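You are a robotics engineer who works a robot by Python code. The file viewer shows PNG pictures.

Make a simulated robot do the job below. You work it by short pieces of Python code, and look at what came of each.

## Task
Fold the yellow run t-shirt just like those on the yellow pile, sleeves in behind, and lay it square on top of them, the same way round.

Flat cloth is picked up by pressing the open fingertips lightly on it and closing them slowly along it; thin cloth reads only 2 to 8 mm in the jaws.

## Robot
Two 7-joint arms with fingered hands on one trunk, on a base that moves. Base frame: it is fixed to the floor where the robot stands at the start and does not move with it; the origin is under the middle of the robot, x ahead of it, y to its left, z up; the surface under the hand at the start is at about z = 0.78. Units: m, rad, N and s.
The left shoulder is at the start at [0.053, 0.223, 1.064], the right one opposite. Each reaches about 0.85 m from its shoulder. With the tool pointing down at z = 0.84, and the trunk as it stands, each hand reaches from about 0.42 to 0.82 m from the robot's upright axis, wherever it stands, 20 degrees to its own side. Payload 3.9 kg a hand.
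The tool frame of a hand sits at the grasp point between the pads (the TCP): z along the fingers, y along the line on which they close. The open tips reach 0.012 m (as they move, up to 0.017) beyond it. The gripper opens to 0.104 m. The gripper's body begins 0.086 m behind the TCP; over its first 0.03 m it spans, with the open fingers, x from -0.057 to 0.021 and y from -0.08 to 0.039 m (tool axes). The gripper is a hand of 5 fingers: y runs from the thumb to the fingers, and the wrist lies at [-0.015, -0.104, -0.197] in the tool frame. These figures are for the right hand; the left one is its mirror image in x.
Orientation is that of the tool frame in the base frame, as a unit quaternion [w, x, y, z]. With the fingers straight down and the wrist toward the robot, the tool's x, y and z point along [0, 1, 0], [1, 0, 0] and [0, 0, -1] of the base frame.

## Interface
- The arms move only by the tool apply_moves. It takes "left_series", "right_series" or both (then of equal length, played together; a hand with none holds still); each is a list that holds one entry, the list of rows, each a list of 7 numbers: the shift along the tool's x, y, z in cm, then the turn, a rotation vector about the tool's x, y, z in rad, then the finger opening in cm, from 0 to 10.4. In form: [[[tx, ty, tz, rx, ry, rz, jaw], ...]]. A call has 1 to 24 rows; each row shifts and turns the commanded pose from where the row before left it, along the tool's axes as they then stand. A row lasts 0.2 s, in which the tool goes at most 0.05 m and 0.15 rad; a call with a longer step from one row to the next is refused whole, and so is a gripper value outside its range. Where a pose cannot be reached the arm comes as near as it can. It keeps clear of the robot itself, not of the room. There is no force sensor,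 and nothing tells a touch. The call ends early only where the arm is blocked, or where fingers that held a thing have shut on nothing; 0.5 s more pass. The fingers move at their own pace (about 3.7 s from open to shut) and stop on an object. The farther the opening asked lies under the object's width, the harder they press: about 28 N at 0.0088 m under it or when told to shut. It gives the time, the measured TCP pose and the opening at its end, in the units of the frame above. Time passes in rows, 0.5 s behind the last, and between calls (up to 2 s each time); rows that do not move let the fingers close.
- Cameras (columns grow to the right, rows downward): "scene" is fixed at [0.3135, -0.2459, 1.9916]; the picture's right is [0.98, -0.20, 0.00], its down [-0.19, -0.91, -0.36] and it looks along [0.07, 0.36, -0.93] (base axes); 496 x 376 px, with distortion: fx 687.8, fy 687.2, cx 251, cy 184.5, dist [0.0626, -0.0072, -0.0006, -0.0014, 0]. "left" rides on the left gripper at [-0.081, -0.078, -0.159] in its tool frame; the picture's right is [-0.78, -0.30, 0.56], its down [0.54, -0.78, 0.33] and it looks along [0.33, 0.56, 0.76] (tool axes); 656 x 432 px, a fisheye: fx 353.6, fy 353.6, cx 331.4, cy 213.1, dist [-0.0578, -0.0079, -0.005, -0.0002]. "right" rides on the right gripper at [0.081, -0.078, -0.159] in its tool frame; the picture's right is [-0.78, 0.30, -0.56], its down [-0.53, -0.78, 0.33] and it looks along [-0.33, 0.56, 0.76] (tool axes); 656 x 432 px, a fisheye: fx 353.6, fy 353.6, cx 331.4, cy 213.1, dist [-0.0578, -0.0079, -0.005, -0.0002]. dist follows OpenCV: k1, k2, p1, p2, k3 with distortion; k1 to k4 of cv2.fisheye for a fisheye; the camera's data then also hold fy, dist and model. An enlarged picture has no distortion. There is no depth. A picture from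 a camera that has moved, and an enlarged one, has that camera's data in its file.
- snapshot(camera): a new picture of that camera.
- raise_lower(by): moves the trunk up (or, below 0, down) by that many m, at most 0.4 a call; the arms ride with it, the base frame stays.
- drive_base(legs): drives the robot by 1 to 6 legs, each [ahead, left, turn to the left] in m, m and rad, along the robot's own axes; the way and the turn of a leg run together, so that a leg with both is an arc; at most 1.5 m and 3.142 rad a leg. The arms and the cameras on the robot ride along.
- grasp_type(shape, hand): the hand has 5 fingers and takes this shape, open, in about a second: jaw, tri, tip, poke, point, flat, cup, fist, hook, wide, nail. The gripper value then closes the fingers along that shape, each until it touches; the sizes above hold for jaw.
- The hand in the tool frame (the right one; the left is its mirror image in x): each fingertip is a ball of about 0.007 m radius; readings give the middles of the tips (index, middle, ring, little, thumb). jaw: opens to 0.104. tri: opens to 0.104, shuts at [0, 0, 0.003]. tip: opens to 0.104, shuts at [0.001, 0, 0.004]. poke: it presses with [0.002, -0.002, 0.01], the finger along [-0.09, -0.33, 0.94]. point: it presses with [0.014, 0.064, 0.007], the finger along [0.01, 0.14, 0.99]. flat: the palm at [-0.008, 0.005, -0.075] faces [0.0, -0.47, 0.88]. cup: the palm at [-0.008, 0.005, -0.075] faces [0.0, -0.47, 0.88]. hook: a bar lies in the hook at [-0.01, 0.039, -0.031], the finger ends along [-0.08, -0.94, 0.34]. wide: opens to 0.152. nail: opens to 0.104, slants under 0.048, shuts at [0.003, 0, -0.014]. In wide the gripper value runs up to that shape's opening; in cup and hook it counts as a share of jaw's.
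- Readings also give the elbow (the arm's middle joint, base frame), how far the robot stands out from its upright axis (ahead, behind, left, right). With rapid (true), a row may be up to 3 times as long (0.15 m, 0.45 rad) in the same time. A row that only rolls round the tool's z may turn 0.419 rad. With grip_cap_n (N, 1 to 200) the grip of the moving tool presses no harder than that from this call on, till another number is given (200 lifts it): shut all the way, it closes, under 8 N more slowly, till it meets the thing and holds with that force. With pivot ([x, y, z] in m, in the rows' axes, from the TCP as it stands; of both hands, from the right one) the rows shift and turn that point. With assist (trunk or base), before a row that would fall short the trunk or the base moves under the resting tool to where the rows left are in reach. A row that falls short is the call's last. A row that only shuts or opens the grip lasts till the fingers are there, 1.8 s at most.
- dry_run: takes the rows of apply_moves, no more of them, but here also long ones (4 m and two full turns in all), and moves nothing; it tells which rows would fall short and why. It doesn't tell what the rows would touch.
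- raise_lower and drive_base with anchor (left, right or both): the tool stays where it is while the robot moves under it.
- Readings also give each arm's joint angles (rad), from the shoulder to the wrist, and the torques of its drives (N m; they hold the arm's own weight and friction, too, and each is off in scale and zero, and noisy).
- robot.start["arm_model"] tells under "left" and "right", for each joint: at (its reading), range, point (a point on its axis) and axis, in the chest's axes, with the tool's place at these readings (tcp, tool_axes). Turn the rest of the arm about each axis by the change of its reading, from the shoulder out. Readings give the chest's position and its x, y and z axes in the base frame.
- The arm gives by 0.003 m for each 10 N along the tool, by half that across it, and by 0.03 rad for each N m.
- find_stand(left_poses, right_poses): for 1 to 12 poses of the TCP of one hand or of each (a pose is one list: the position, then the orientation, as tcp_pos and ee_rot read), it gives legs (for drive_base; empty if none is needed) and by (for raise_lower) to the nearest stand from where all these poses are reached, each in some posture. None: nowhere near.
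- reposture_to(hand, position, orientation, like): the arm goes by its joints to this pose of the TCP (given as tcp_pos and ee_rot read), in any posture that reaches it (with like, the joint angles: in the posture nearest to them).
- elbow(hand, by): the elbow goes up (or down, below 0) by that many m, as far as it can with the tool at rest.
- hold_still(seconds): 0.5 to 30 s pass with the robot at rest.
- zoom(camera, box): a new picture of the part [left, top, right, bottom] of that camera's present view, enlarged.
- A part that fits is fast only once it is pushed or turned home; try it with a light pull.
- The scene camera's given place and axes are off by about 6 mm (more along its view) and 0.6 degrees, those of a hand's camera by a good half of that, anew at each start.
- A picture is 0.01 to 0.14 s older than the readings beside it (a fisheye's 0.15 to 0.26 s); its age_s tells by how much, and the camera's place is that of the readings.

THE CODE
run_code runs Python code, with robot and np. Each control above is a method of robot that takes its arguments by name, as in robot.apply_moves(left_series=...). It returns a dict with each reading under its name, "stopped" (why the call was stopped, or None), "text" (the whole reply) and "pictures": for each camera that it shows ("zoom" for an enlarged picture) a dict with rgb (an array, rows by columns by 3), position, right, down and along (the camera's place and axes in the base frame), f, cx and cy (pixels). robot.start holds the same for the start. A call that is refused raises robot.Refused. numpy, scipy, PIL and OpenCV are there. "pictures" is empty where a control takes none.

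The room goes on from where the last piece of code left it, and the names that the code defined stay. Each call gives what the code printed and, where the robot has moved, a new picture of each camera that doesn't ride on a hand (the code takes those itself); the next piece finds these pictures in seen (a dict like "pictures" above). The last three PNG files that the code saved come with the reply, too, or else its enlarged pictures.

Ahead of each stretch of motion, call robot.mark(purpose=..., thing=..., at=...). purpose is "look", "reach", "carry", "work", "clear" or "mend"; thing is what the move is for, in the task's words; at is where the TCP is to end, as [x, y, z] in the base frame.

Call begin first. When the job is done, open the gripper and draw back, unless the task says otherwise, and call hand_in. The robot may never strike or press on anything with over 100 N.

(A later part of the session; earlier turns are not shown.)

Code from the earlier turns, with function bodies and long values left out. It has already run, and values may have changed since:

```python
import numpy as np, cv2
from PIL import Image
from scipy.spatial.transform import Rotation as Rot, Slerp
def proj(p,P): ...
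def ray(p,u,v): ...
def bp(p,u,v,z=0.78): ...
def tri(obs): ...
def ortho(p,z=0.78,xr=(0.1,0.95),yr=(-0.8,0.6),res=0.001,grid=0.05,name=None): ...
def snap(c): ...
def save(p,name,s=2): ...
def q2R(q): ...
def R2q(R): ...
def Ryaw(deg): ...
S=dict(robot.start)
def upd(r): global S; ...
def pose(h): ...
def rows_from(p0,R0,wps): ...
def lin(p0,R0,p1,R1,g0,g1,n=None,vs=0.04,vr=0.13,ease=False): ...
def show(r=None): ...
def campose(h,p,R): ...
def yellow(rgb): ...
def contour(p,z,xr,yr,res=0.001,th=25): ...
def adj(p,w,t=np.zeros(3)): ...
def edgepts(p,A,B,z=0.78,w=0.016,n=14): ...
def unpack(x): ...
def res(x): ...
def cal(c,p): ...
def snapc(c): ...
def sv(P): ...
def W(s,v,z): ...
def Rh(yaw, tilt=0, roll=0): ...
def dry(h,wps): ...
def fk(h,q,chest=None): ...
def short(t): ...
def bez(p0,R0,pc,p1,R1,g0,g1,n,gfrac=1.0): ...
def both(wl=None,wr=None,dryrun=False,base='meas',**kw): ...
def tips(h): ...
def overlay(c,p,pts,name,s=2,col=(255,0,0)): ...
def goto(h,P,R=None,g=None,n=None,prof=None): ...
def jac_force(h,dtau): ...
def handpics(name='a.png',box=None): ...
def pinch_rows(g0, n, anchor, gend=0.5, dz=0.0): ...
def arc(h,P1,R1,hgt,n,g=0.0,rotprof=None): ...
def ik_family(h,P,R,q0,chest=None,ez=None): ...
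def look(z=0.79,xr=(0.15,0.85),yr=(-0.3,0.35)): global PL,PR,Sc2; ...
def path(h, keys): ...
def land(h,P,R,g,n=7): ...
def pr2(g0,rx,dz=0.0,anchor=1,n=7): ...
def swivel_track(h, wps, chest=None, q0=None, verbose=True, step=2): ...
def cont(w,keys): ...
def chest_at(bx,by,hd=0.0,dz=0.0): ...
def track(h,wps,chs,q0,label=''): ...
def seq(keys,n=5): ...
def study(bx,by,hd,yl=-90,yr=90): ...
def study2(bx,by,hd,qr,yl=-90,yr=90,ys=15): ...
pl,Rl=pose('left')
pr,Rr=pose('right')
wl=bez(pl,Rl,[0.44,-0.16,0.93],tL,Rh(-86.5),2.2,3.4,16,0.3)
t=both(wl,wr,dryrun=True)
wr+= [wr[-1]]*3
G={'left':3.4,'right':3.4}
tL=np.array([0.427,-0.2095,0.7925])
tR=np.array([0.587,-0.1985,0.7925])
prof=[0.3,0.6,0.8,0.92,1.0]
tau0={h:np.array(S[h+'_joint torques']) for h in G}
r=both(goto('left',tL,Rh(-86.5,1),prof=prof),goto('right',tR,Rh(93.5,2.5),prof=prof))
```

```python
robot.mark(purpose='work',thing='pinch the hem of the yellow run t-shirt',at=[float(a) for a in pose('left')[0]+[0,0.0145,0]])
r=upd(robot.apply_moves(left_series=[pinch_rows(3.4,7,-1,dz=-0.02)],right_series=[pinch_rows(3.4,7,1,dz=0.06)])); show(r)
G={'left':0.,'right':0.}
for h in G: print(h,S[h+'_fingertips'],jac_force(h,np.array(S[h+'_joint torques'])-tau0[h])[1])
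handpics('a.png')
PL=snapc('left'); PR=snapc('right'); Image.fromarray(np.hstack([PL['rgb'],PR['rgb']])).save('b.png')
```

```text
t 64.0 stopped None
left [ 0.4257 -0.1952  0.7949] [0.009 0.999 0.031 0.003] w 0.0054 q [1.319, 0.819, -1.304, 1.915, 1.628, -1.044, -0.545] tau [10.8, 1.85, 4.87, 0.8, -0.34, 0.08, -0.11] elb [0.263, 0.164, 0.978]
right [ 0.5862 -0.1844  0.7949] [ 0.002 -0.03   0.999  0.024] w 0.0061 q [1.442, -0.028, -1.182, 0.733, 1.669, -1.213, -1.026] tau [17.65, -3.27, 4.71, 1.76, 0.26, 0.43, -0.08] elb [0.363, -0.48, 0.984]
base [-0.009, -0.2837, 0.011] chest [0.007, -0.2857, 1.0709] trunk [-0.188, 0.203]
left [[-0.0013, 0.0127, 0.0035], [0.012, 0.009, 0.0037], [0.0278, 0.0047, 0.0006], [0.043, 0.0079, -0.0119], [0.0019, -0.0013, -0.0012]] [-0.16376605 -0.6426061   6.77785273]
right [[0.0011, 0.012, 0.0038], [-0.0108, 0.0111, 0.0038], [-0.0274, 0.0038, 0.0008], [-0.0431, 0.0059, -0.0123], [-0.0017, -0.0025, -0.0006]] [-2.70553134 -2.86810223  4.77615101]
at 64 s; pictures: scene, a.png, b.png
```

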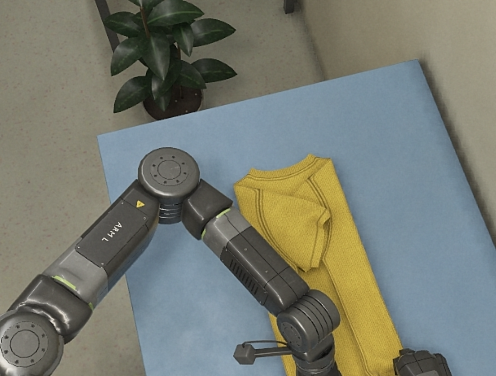

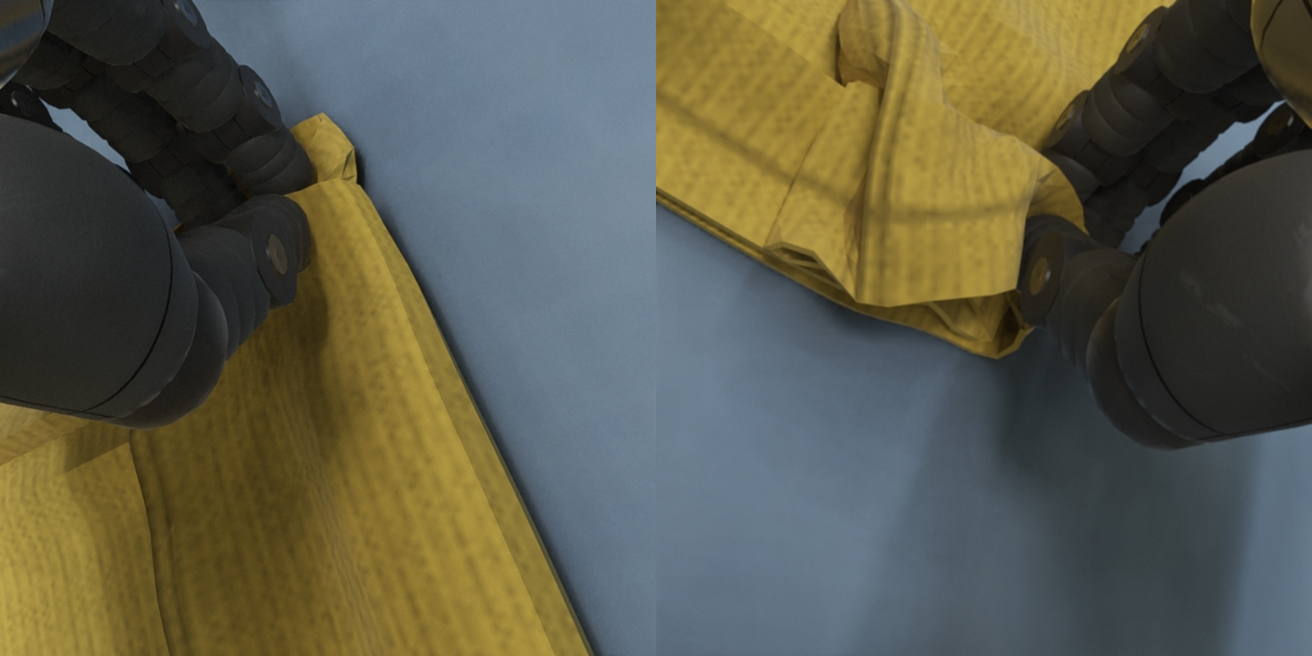

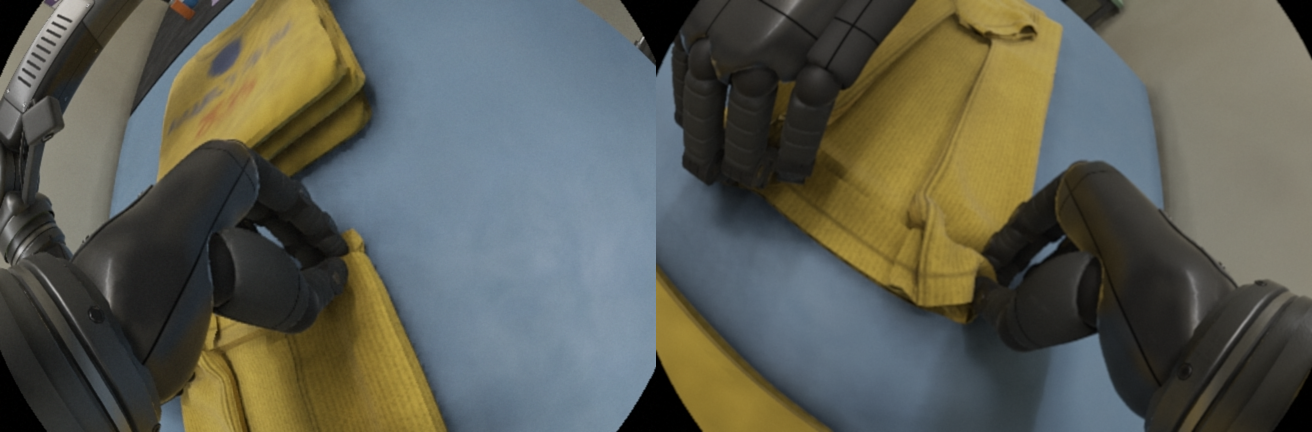

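```python
def spline(h,pts,R1,n,g0,g1=None,e=0.5,rot=None):
    from scipy.interpolate import CubicSpline
    p,R0=pose(h); Pn=np.vstack([p]+[np.array(a,float) for a in pts]); d=np.r_[0,np.cumsum(np.linalg.norm(np.diff(Pn,axis=0),axis=1))]
    cs=CubicSpline(d/d[-1],Pn,bc_type='natural'); w=(R0.inv()*R1).as_rotvec(); out=[]; g1=g0 if g1 is None else g1
    for i in range(1,n+1):
        s0=i/n; s=(1-e)*s0+e*(3*s0*s0-2*s0**3); out.append((cs(s),R0*Rot.from_rotvec(w*(s if rot is None else rot(s))),g0+(g1-g0)*s0))
    return out
pl,_=pose('left'); pr,_=pose('right')
eL=np.array([0.372,-0.452,0.862]); eR=np.array([0.532,-0.4665,0.862])
def via(p,e_): return [np.r_[p[:2]+(e_[:2]-p[:2])*f,z] for f,z in ((0.06,0.85),(0.28,0.908),(0.58,0.92),(0.85,0.892))]+[e_]
wl=spline('left',via(pl,eL),Rh(-91.2,0),20,0.); wr=spline('right',via(pr,eR),Rh(88.8,0),20,0.)
t=both(wl,wr,dryrun=True); print(t)
swivel_track('left',wl,step=5); swivel_track('right',wr,step=5)
print(np.round([np.linalg.norm(a[0]-b[0]) for a,b in zip(wl,wr)],4))
if t.startswith('every'):
    robot.mark(purpose='carry',thing='hem half of the yellow run t-shirt onto the yellow pile',at=[float(a) for a in eL])
    r=both(wl,wr); show(r)
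    look(xr=(0.25,0.7),yr=(-0.3,0.2))
```

```text
every row is in reach
left fingertips at the last pose, as now bent (base frame): [[0.371, -0.464, 0.854], [0.384, -0.461, 0.855], [0.4, -0.457, 0.857], [0.415, -0.461, 0.87], [0.374, -0.451, 0.859]]
right fingertips at the last pose, as now bent (base frame): [[0.532, -0.454, 0.856], [0.544, -0.456, 0.856], [0.56, -0.463, 0.859], [0.576, -0.461, 0.872], [0.534, -0.469, 0.861]]
left 4 [ 1.45  0.76 -1.26  1.94  1.69 -1.15 -0.44] elb [0.284 0.151 1.004] wr [ 0.431 -0.109  1.057] margin 0.58 j 4
left 9 [ 1.59  0.53 -1.26  1.91  1.68 -1.2  -0.21] elb [0.333 0.088 1.035] wr [ 0.416 -0.192  1.115] margin 0.61 j 4
left 14 [ 1.61  0.25 -1.34  1.8   1.55 -1.14 -0.06] elb [0.363 0.003 1.035] wr [ 0.399 -0.291  1.099] margin 0.66 j 2
left 19 [ 1.56  0.1  -1.42  1.69  1.45 -1.08 -0.03] elb [ 0.367 -0.049  1.016] wr [ 0.389 -0.348  1.059] margin 0.5 j 2
right 4 [ 1.53  0.07 -1.16  0.89  1.69 -1.3  -0.89] elb [ 0.37  -0.512  1.011] wr [ 0.6   -0.321  1.057] margin 0.47 j 2
right 9 [ 1.56  0.33 -1.11  1.18  1.74 -1.41 -0.78] elb [ 0.36  -0.597  1.026] wr [ 0.581 -0.41   1.114] margin 0.6 j 6
right 14 [ 1.48  0.6  -1.06  1.37  1.79 -1.45 -0.84] elb [ 0.321 -0.679  1.01 ] wr [ 0.558 -0.512  1.099] margin 0.56 j 6
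right 19 [ 1.38  0.75 -1.05  1.43  1.81 -1.43 -0.94] elb [ 0.288 -0.718  0.993] wr [ 0.545 -0.571  1.059] margin 0.58 j 6
[0.1608 0.1607 0.1606 0.1605 0.1602 0.16   0.1598 0.1597 0.1596 0.1597
 0.1598 0.16   0.1601 0.1602 0.1603 0.1604 0.1605 0.1606 0.1606 0.1607]
t 69.0 stopped None
left [ 0.3724 -0.4534  0.8597] [-0.001  1.    -0.009 -0.002] w 0.0025 q [1.546, 0.094, -1.41, 1.696, 1.431, -1.089, -0.023] tau [12.93, -1.67, 6.21, 1.16, 0.12, 0.79, 0.0] elb [0.367, -0.05, 1.013]
right [ 0.5334 -0.4663  0.8604] [-0.001  0.011  1.     0.   ] w 0.0036 q [1.375, 0.747, -1.037, 1.435, 1.794, -1.433, -0.932] tau [17.17, 0.9, 7.57, 1.25, 0.4, 0.49, -0.11] elb [0.289, -0.718, 0.991]
base [-0.009, -0.2837, 0.011] chest [0.0077, -0.2878, 1.0712] trunk [-0.188, 0.203]
at 70 s; pictures: scene, a.png, b.png, c.png
```

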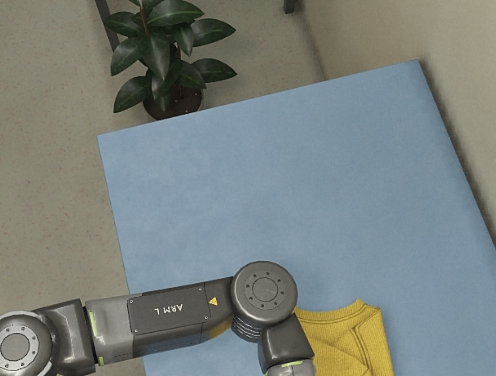

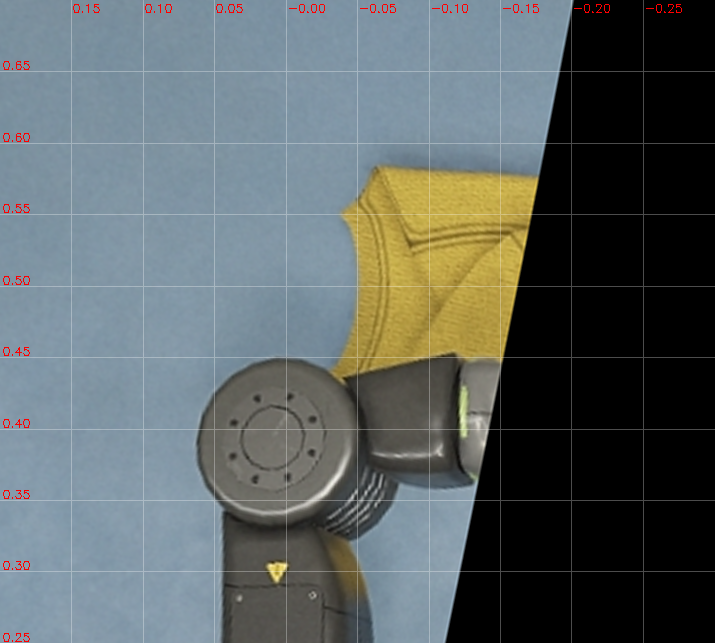

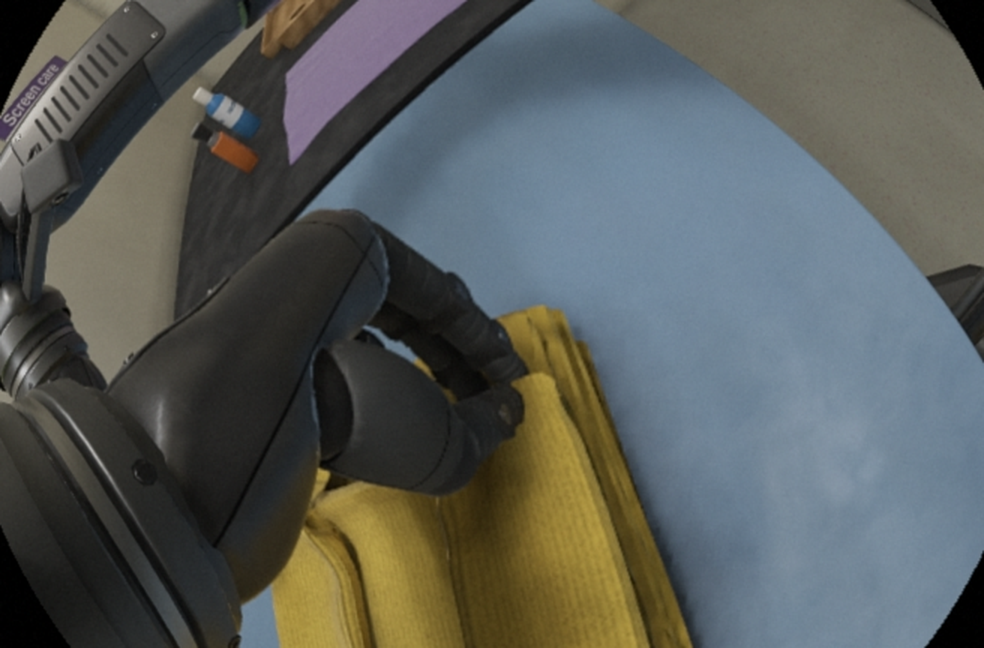

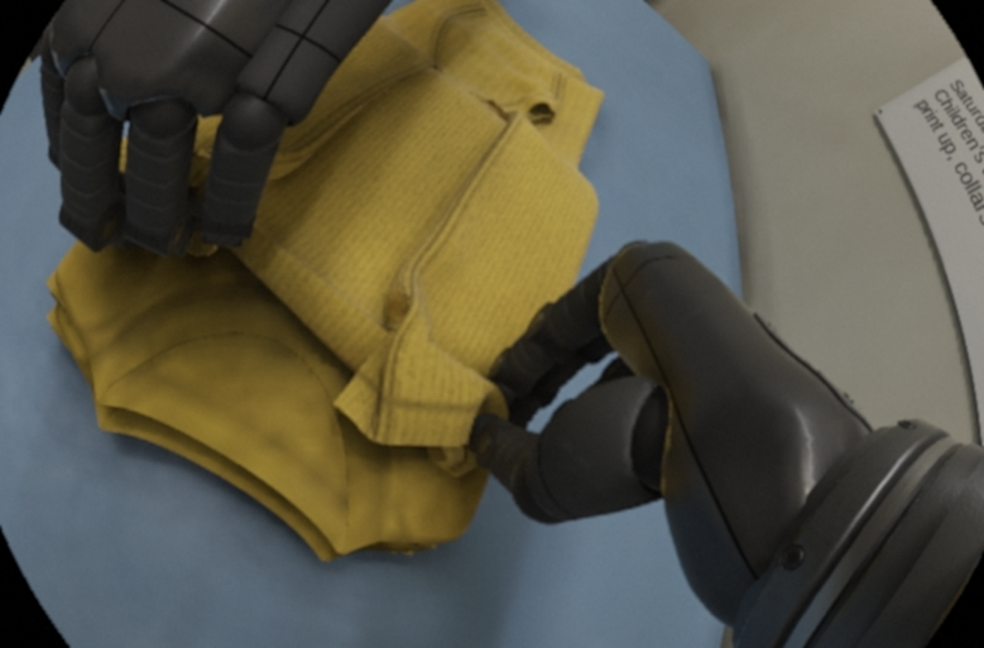

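```python
Zr=cal('right',robot.zoom(camera='right',box=[110,110,370,370])['pictures']['zoom']); save(Zr,'a.png',1.5)
Zl=cal('left',robot.zoom(camera='left',box=[190,190,450,432])['pictures']['zoom']); save(Zl,'b.png',1.4)
o1=ortho(PR,z=0.835,xr=(0.32,0.60),yr=(-0.56,-0.24),res=0.0005,grid=0.02); o2=ortho(PL,z=0.835,xr=(0.32,0.60),yr=(-0.56,-0.24),res=0.0005,grid=0.02)
Image.fromarray(np.hstack([o1,o2])).save('c.png')
```

```text
at 70 s; pictures: a.png, b.png, c.png
```

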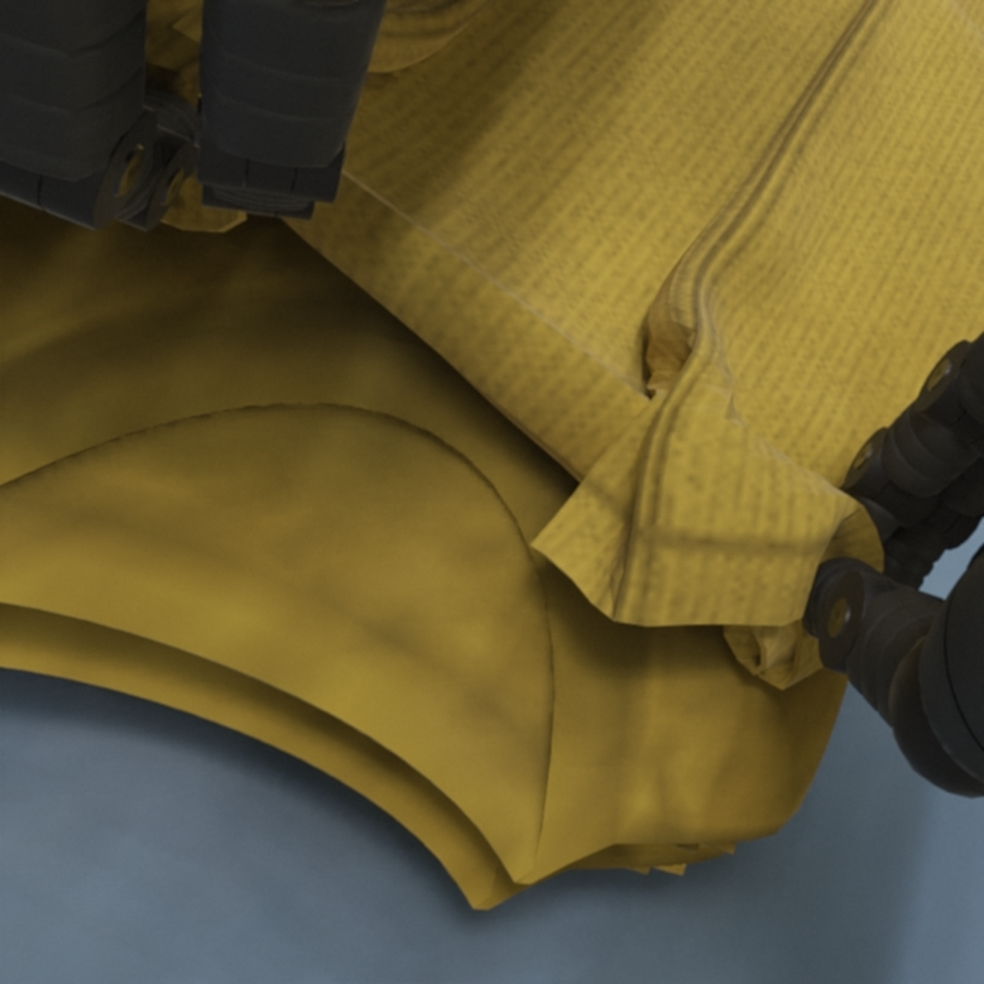

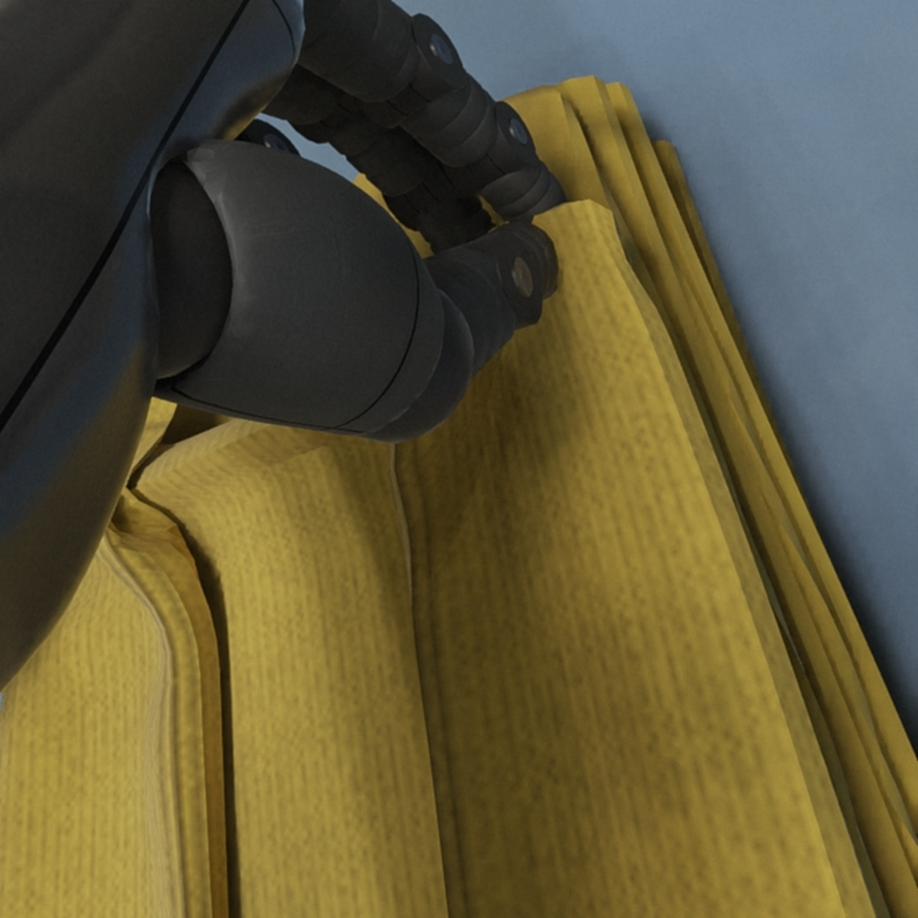

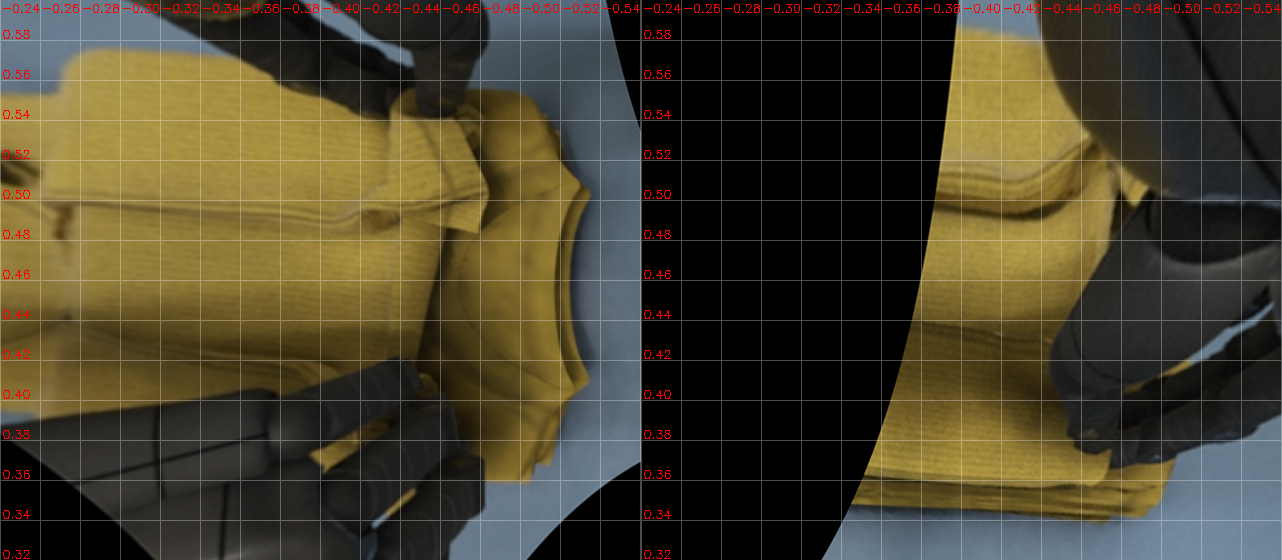

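```python
aL=np.array([0.3715,-0.476,0.890]); aR=np.array([0.5315,-0.489,0.890])
wl=spline('left',[[0.372,-0.457,0.878],aL],Rh(-91.2,18),4,0.); wr=spline('right',[[0.5325,-0.470,0.878],aR],Rh(88.8,-18),4,0.)
t=both(wl,wr,dryrun=True); print(short(t))
if t.startswith('every'):
    robot.mark(purpose='mend',thing='tucked hem of the yellow run t-shirt',at=[float(a) for a in aL])
    r=both(wl,wr); show(r)
    PL=snapc('left'); PR=snapc('right'); Image.fromarray(np.hstack([PL['rgb'],PR['rgb']])).save('c.png')
    Zr=cal('right',robot.zoom(camera='right',box=[110,110,370,370])['pictures']['zoom']); save(Zr,'a.png',1.5)
    Zl=cal('left',robot.zoom(camera='left',box=[190,190,450,432])['pictures']['zoom']); save(Zl,'b.png',1.4)
```

```text
every row is in reach
t 72.3 stopped None
left [ 0.3711 -0.4744  0.8885] [ 0.156  0.988 -0.013 -0.005] w 0.0025 q [1.433, 0.185, -1.325, 1.785, 1.405, -0.855, -0.087] tau [13.48, -0.85, 7.51, 2.23, -0.03, 1.09, 0.06] elb [0.357, -0.02, 0.978]
right [ 0.5307 -0.4886  0.8896] [-0.001  0.009  0.987 -0.158] w 0.0 q [1.56, 0.693, -1.171, 1.452, 1.648, -1.621, -0.792] tau [16.67, 0.23, 8.43, 0.51, 0.35, 0.29, -0.07] elb [0.31, -0.703, 1.032]
base [-0.009, -0.2837, 0.011] chest [0.0082, -0.288, 1.071] trunk [-0.188, 0.203]
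at 73 s; pictures: scene, c.png, a.png, b.png
```

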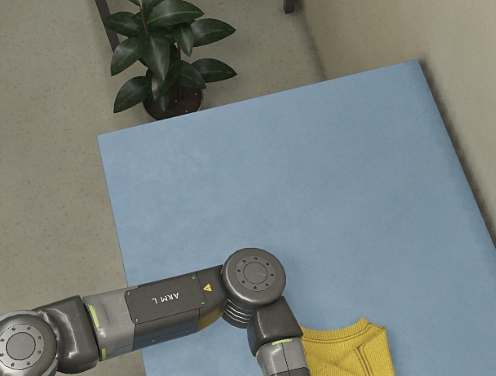

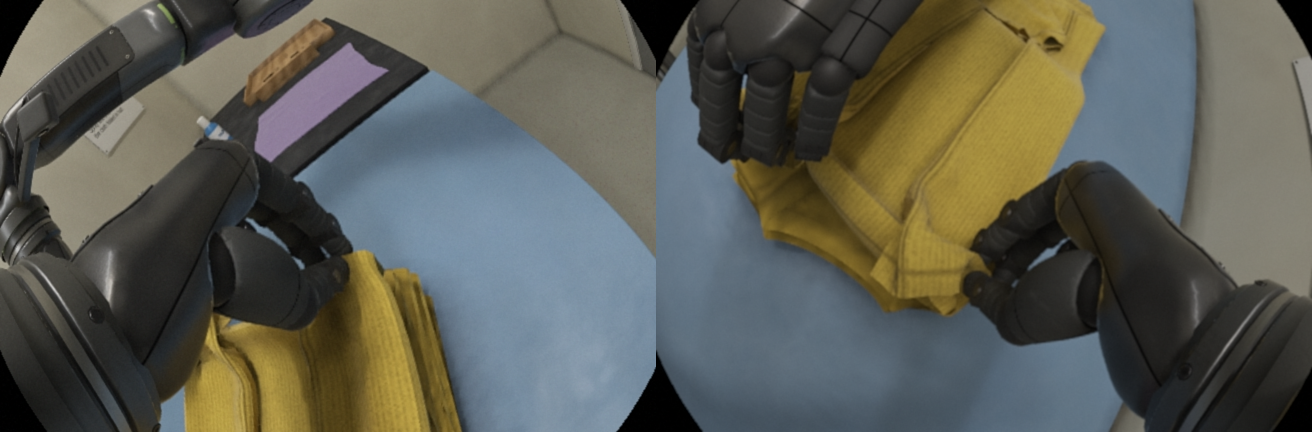

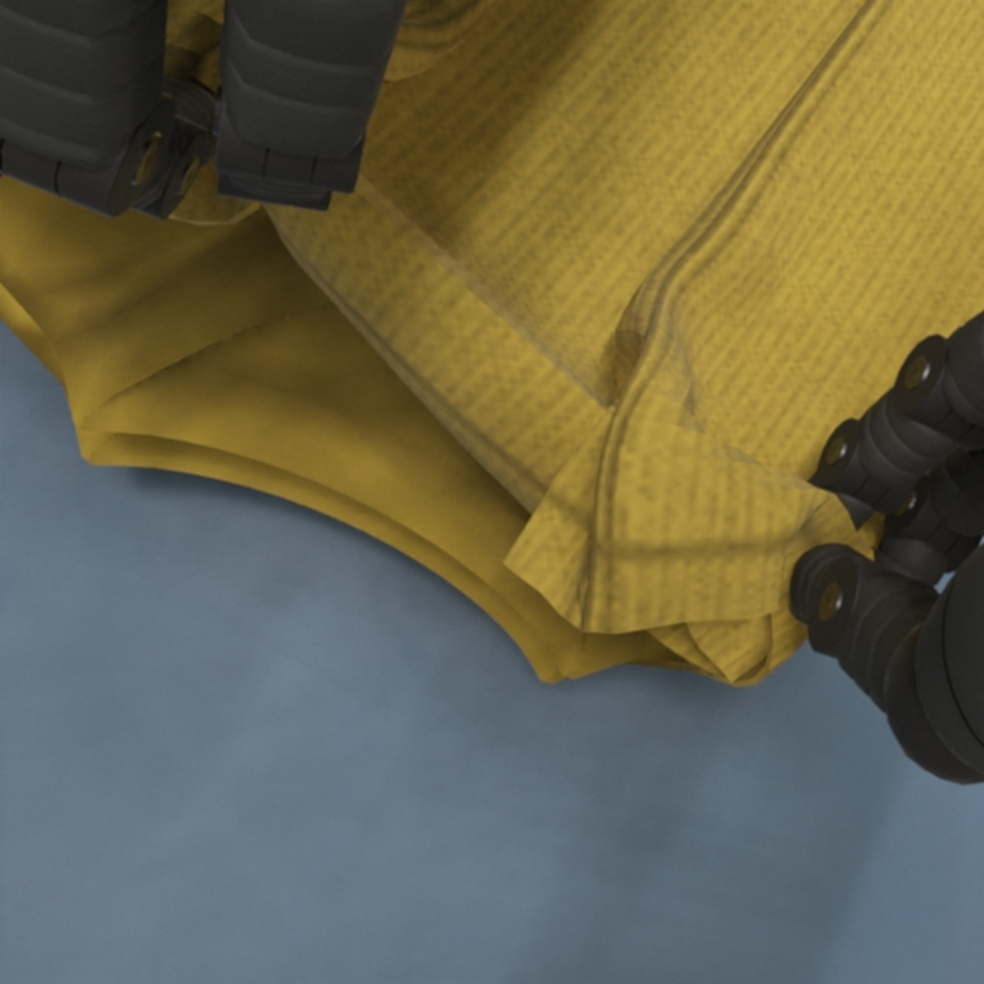

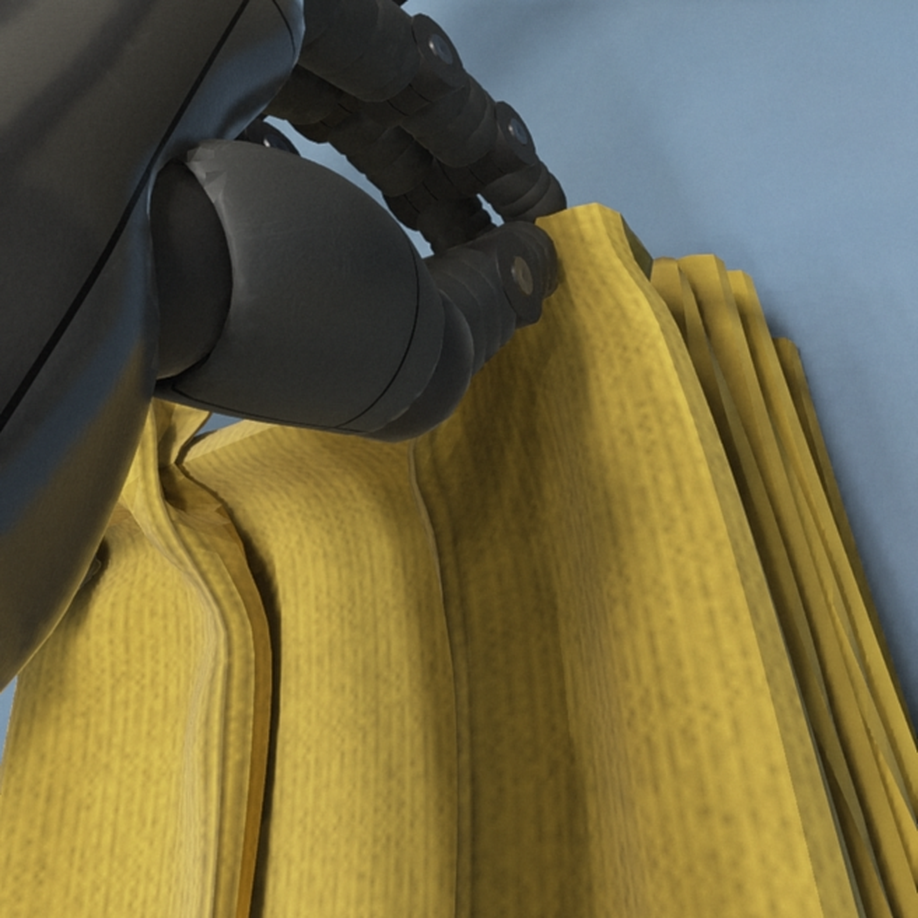

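```python
bL=np.array([0.372,-0.455,0.854]); bR=np.array([0.5325,-0.468,0.854])
wl=spline('left',[[0.3715,-0.473,0.870],[0.372,-0.465,0.859],bL],Rh(-91.2,14),5,0.,e=0.3); wr=spline('right',[[0.5315,-0.487,0.870],[0.532,-0.479,0.859],bR],Rh(88.8,-14),5,0.,e=0.3)
for k,g in enumerate((0.8,1.4,2.0,2.6,3.2)):
    d=np.array([0,-0.0022*(k+1),0.0002*(k+1)]); tl=14-2*(k+1)
    wl.append((bL+d,Rh(-91.2,tl),g)); wr.append((bR+d,Rh(88.8,-tl),g))
t=both(wl,wr,dryrun=True); print(short(t))
def zooms():
    global PL,PR,Zr,Zl
    PL=snapc('left'); PR=snapc('right')
    o1=ortho(PR,z=0.84,xr=(0.32,0.60),yr=(-0.56,-0.24),res=0.0005,grid=0.02); o2=ortho(PL,z=0.84,xr=(0.32,0.60),yr=(-0.56,-0.24),res=0.0005,grid=0.02)
    Zr=cal('right',robot.zoom(camera='right',box=[110,110,370,370])['pictures']['zoom']); save(Zr,'a.png',1.5)
    Zl=cal('left',robot.zoom(camera='left',box=[190,190,450,432])['pictures']['zoom']); save(Zl,'b.png',1.4)
    Image.fromarray(np.hstack([o1,o2])).save('c.png')
if t.startswith('every'):
    robot.mark(purpose='carry',thing='hem half of the yellow run t-shirt onto the yellow pile',at=[float(a) for a in wl[-1][0]])
    r=both(wl,wr); show(r); G={'left':3.2,'right':3.2}
    zooms()
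```

```text
every row is in reach
t 75.1 stopped None
left [ 0.3715 -0.4667  0.8573] [ 0.033  0.999 -0.009  0.004] w 0.0378 q [1.51, 0.099, -1.405, 1.707, 1.391, -1.025, -0.026] tau [12.81, 0.76, 4.83, 1.2, -0.1, -0.33, -0.07] elb [0.365, -0.049, 1.001]
right [ 0.5329 -0.4805  0.8571] [ 0.003  0.009  0.999 -0.032] w 0.0353 q [1.396, 0.756, -1.063, 1.438, 1.758, -1.457, -0.927] tau [13.44, -1.01, 5.8, 1.59, 0.5, 0.57, -0.02] elb [0.289, -0.72, 0.996]
base [-0.0089, -0.2838, 0.011] chest [0.0069, -0.2892, 1.071] trunk [-0.188, 0.203]
at 76 s; pictures: scene, a.png, b.png, c.png
```

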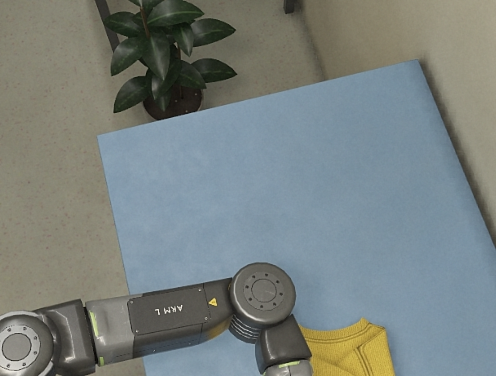

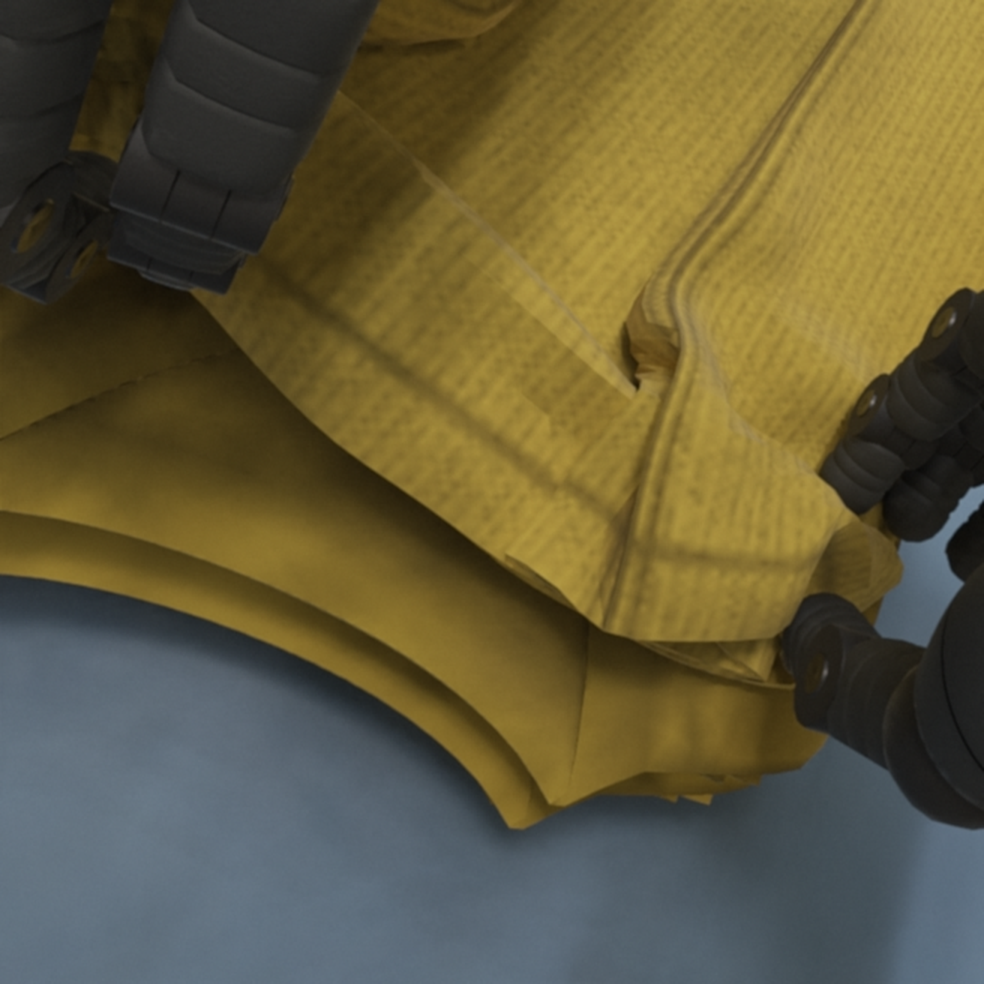

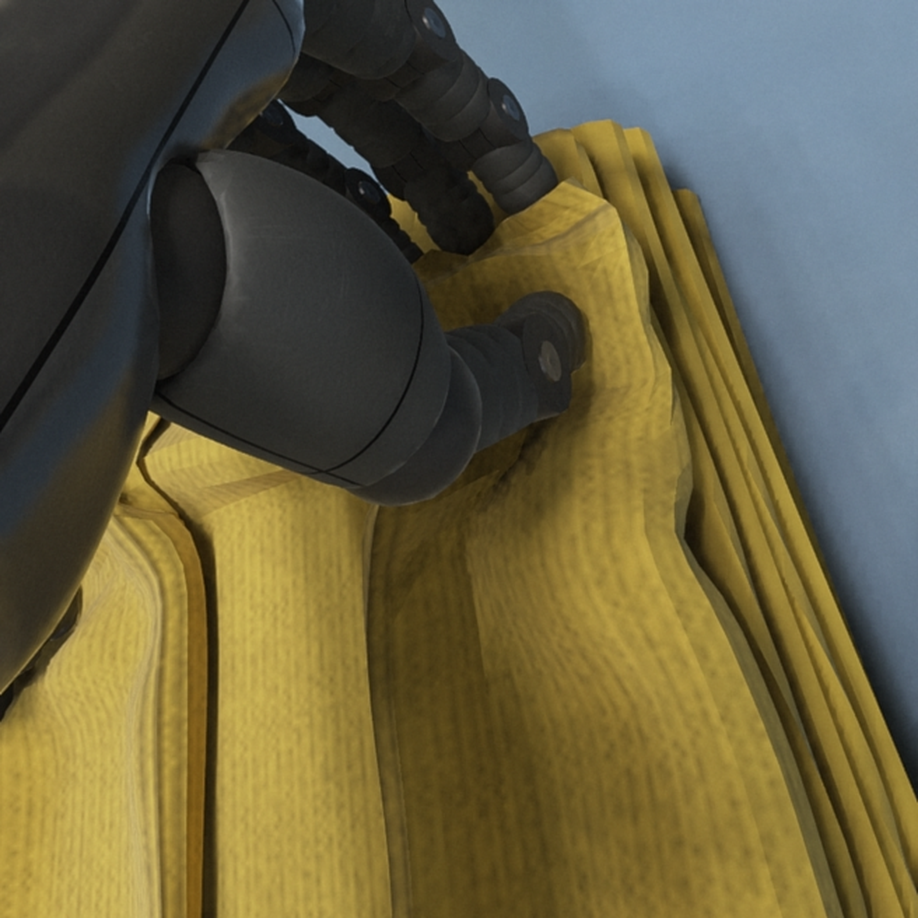

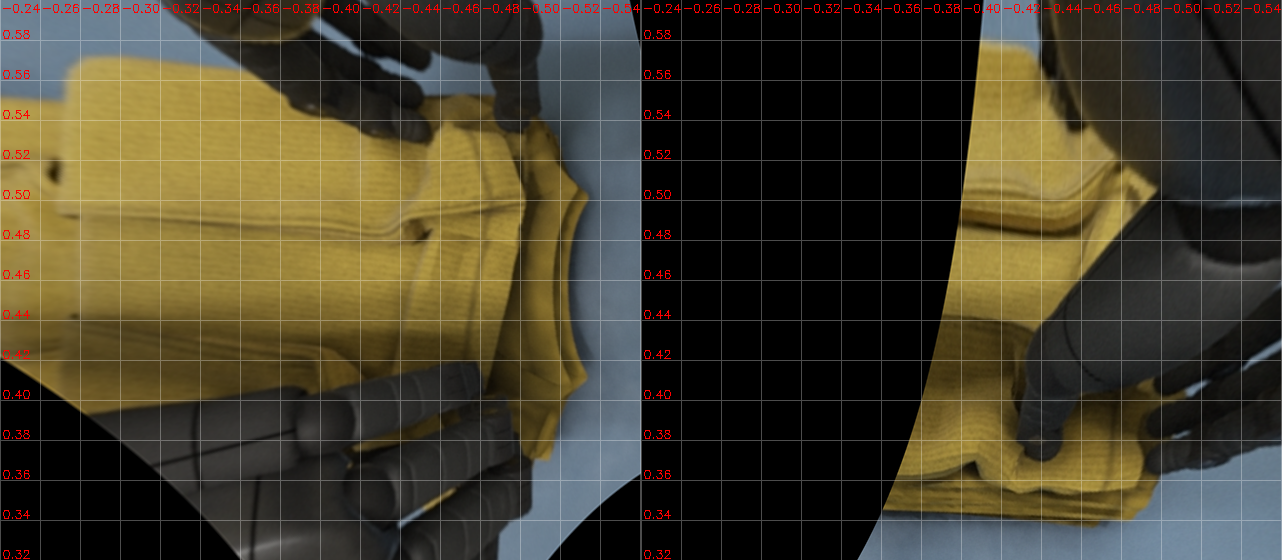

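```python
pl,_=pose('left'); pr,_=pose('right')
def rel(h,ds,g):
    p,R=pose(h); return [(p+np.array(d),R,gg) for d,gg in zip(ds,g)]
wl=rel('left',[(0,-0.006,0.0003),(0,-0.014,0.0007),(0,-0.022,0.0015),(0,-0.028,0.008),(0,-0.030,0.025),(0,-0.026,0.05)],[3.6]*6)
wr=rel('right',[(0,-0.003,0.0003),(0,-0.007,0.0007),(0,-0.011,0.0015),(0,-0.017,0.008),(0,-0.019,0.025),(0,-0.015,0.05)],[3.6]*6)
t=both(wl,wr,dryrun=True); print(short(t))
if t.startswith('every'):
    robot.mark(purpose='clear',thing='hem of the yellow run t-shirt',at=[float(a) for a in wl[-1][0]])
    r=both(wl,wr); show(r); G={'left':3.6,'right':3.6}
    zooms()
```

```text
every row is in reach
t 78.5 stopped None
left [ 0.3718 -0.4919  0.9053] [ 0.034  0.999 -0.009  0.003] w 0.0364 q [1.604, 0.01, -1.353, 1.63, 1.459, -1.079, -0.003] tau [13.89, -0.45, 7.65, 0.74, -0.05, 0.87, -0.04] elb [0.37, -0.077, 1.032]
right [ 0.5329 -0.4934  0.9054] [ 0.002  0.009  0.999 -0.034] w 0.0367 q [1.494, 0.773, -1.056, 1.424, 1.813, -1.541, -0.906] tau [16.44, 0.13, 7.95, 0.73, 0.58, 0.52, -0.04] elb [0.291, -0.724, 1.02]
base [-0.009, -0.2837, 0.011] chest [0.0082, -0.2886, 1.0705] trunk [-0.188, 0.203]
at 79 s; pictures: scene, a.png, b.png, c.png
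```

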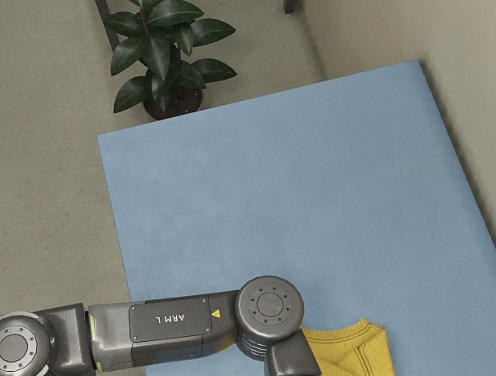

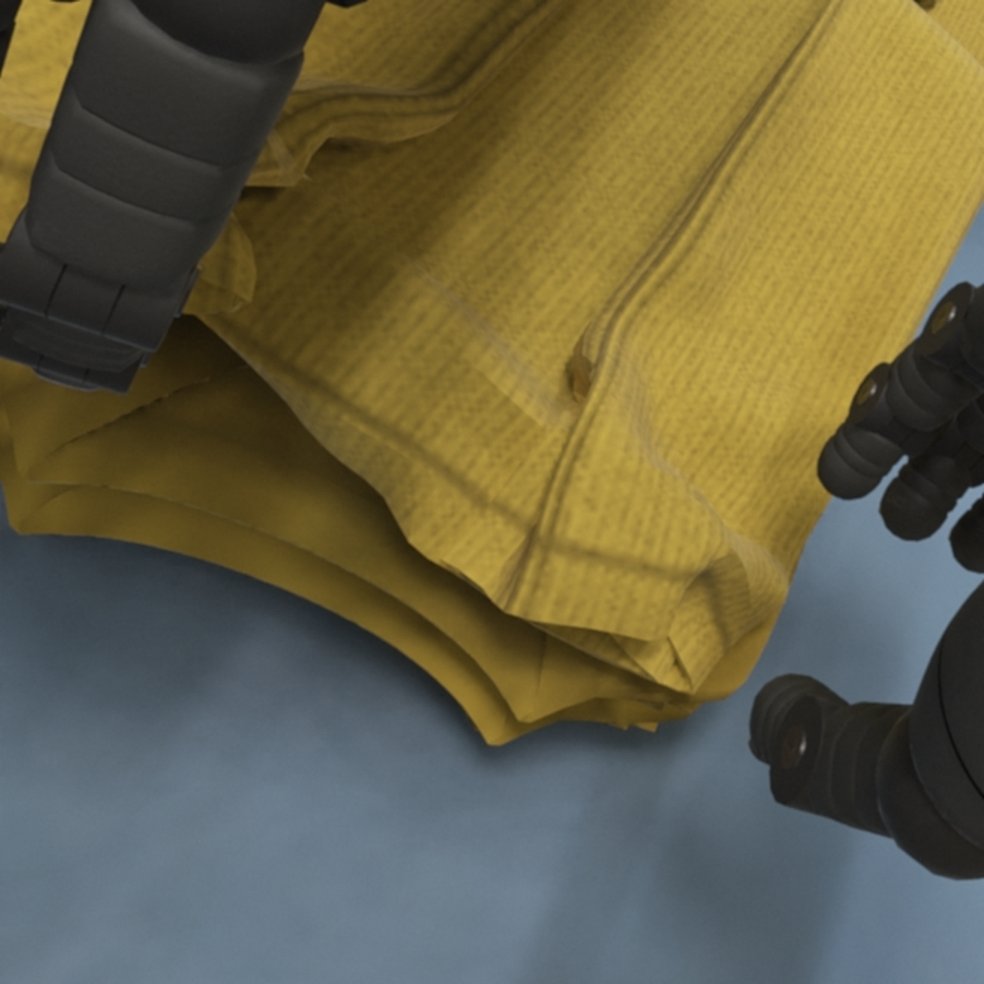

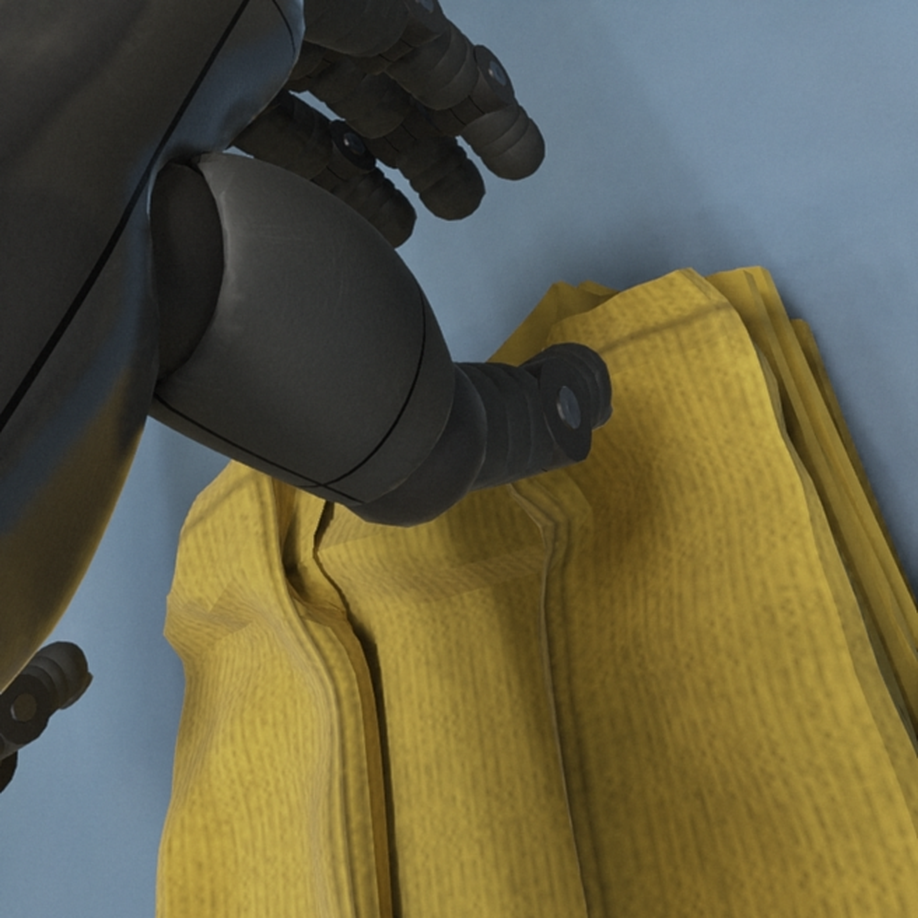

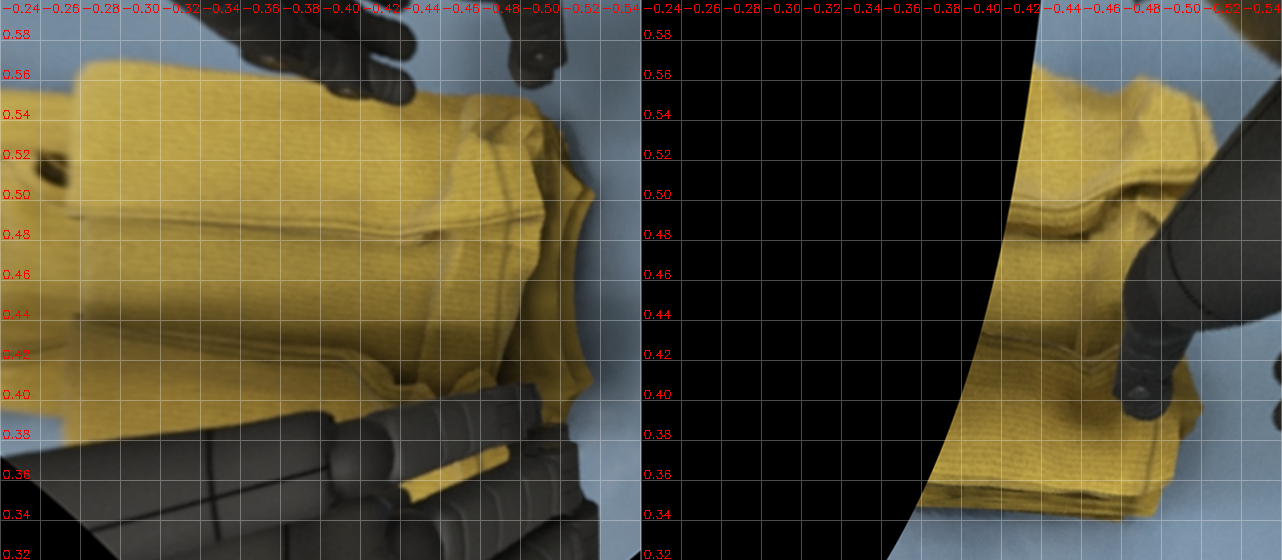

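```python
Sc2=snapc('scene'); ZS=cal('scene',robot.zoom(camera='scene',box=[280,280,420,376])['pictures']['zoom'])
ortho(ZS,z=0.788,xr=(0.38,0.62),yr=(-0.22,-0.02),res=0.0003,grid=0.02,name='a.png')
Zq=cal('right',robot.zoom(camera='right',box=[220,0,440,160])['pictures']['zoom']); save(Zq,'b.png',1.3)
save(PR,'c.png',1.5)
```

```text
at 79 s; pictures: a.png, b.png, c.png
```

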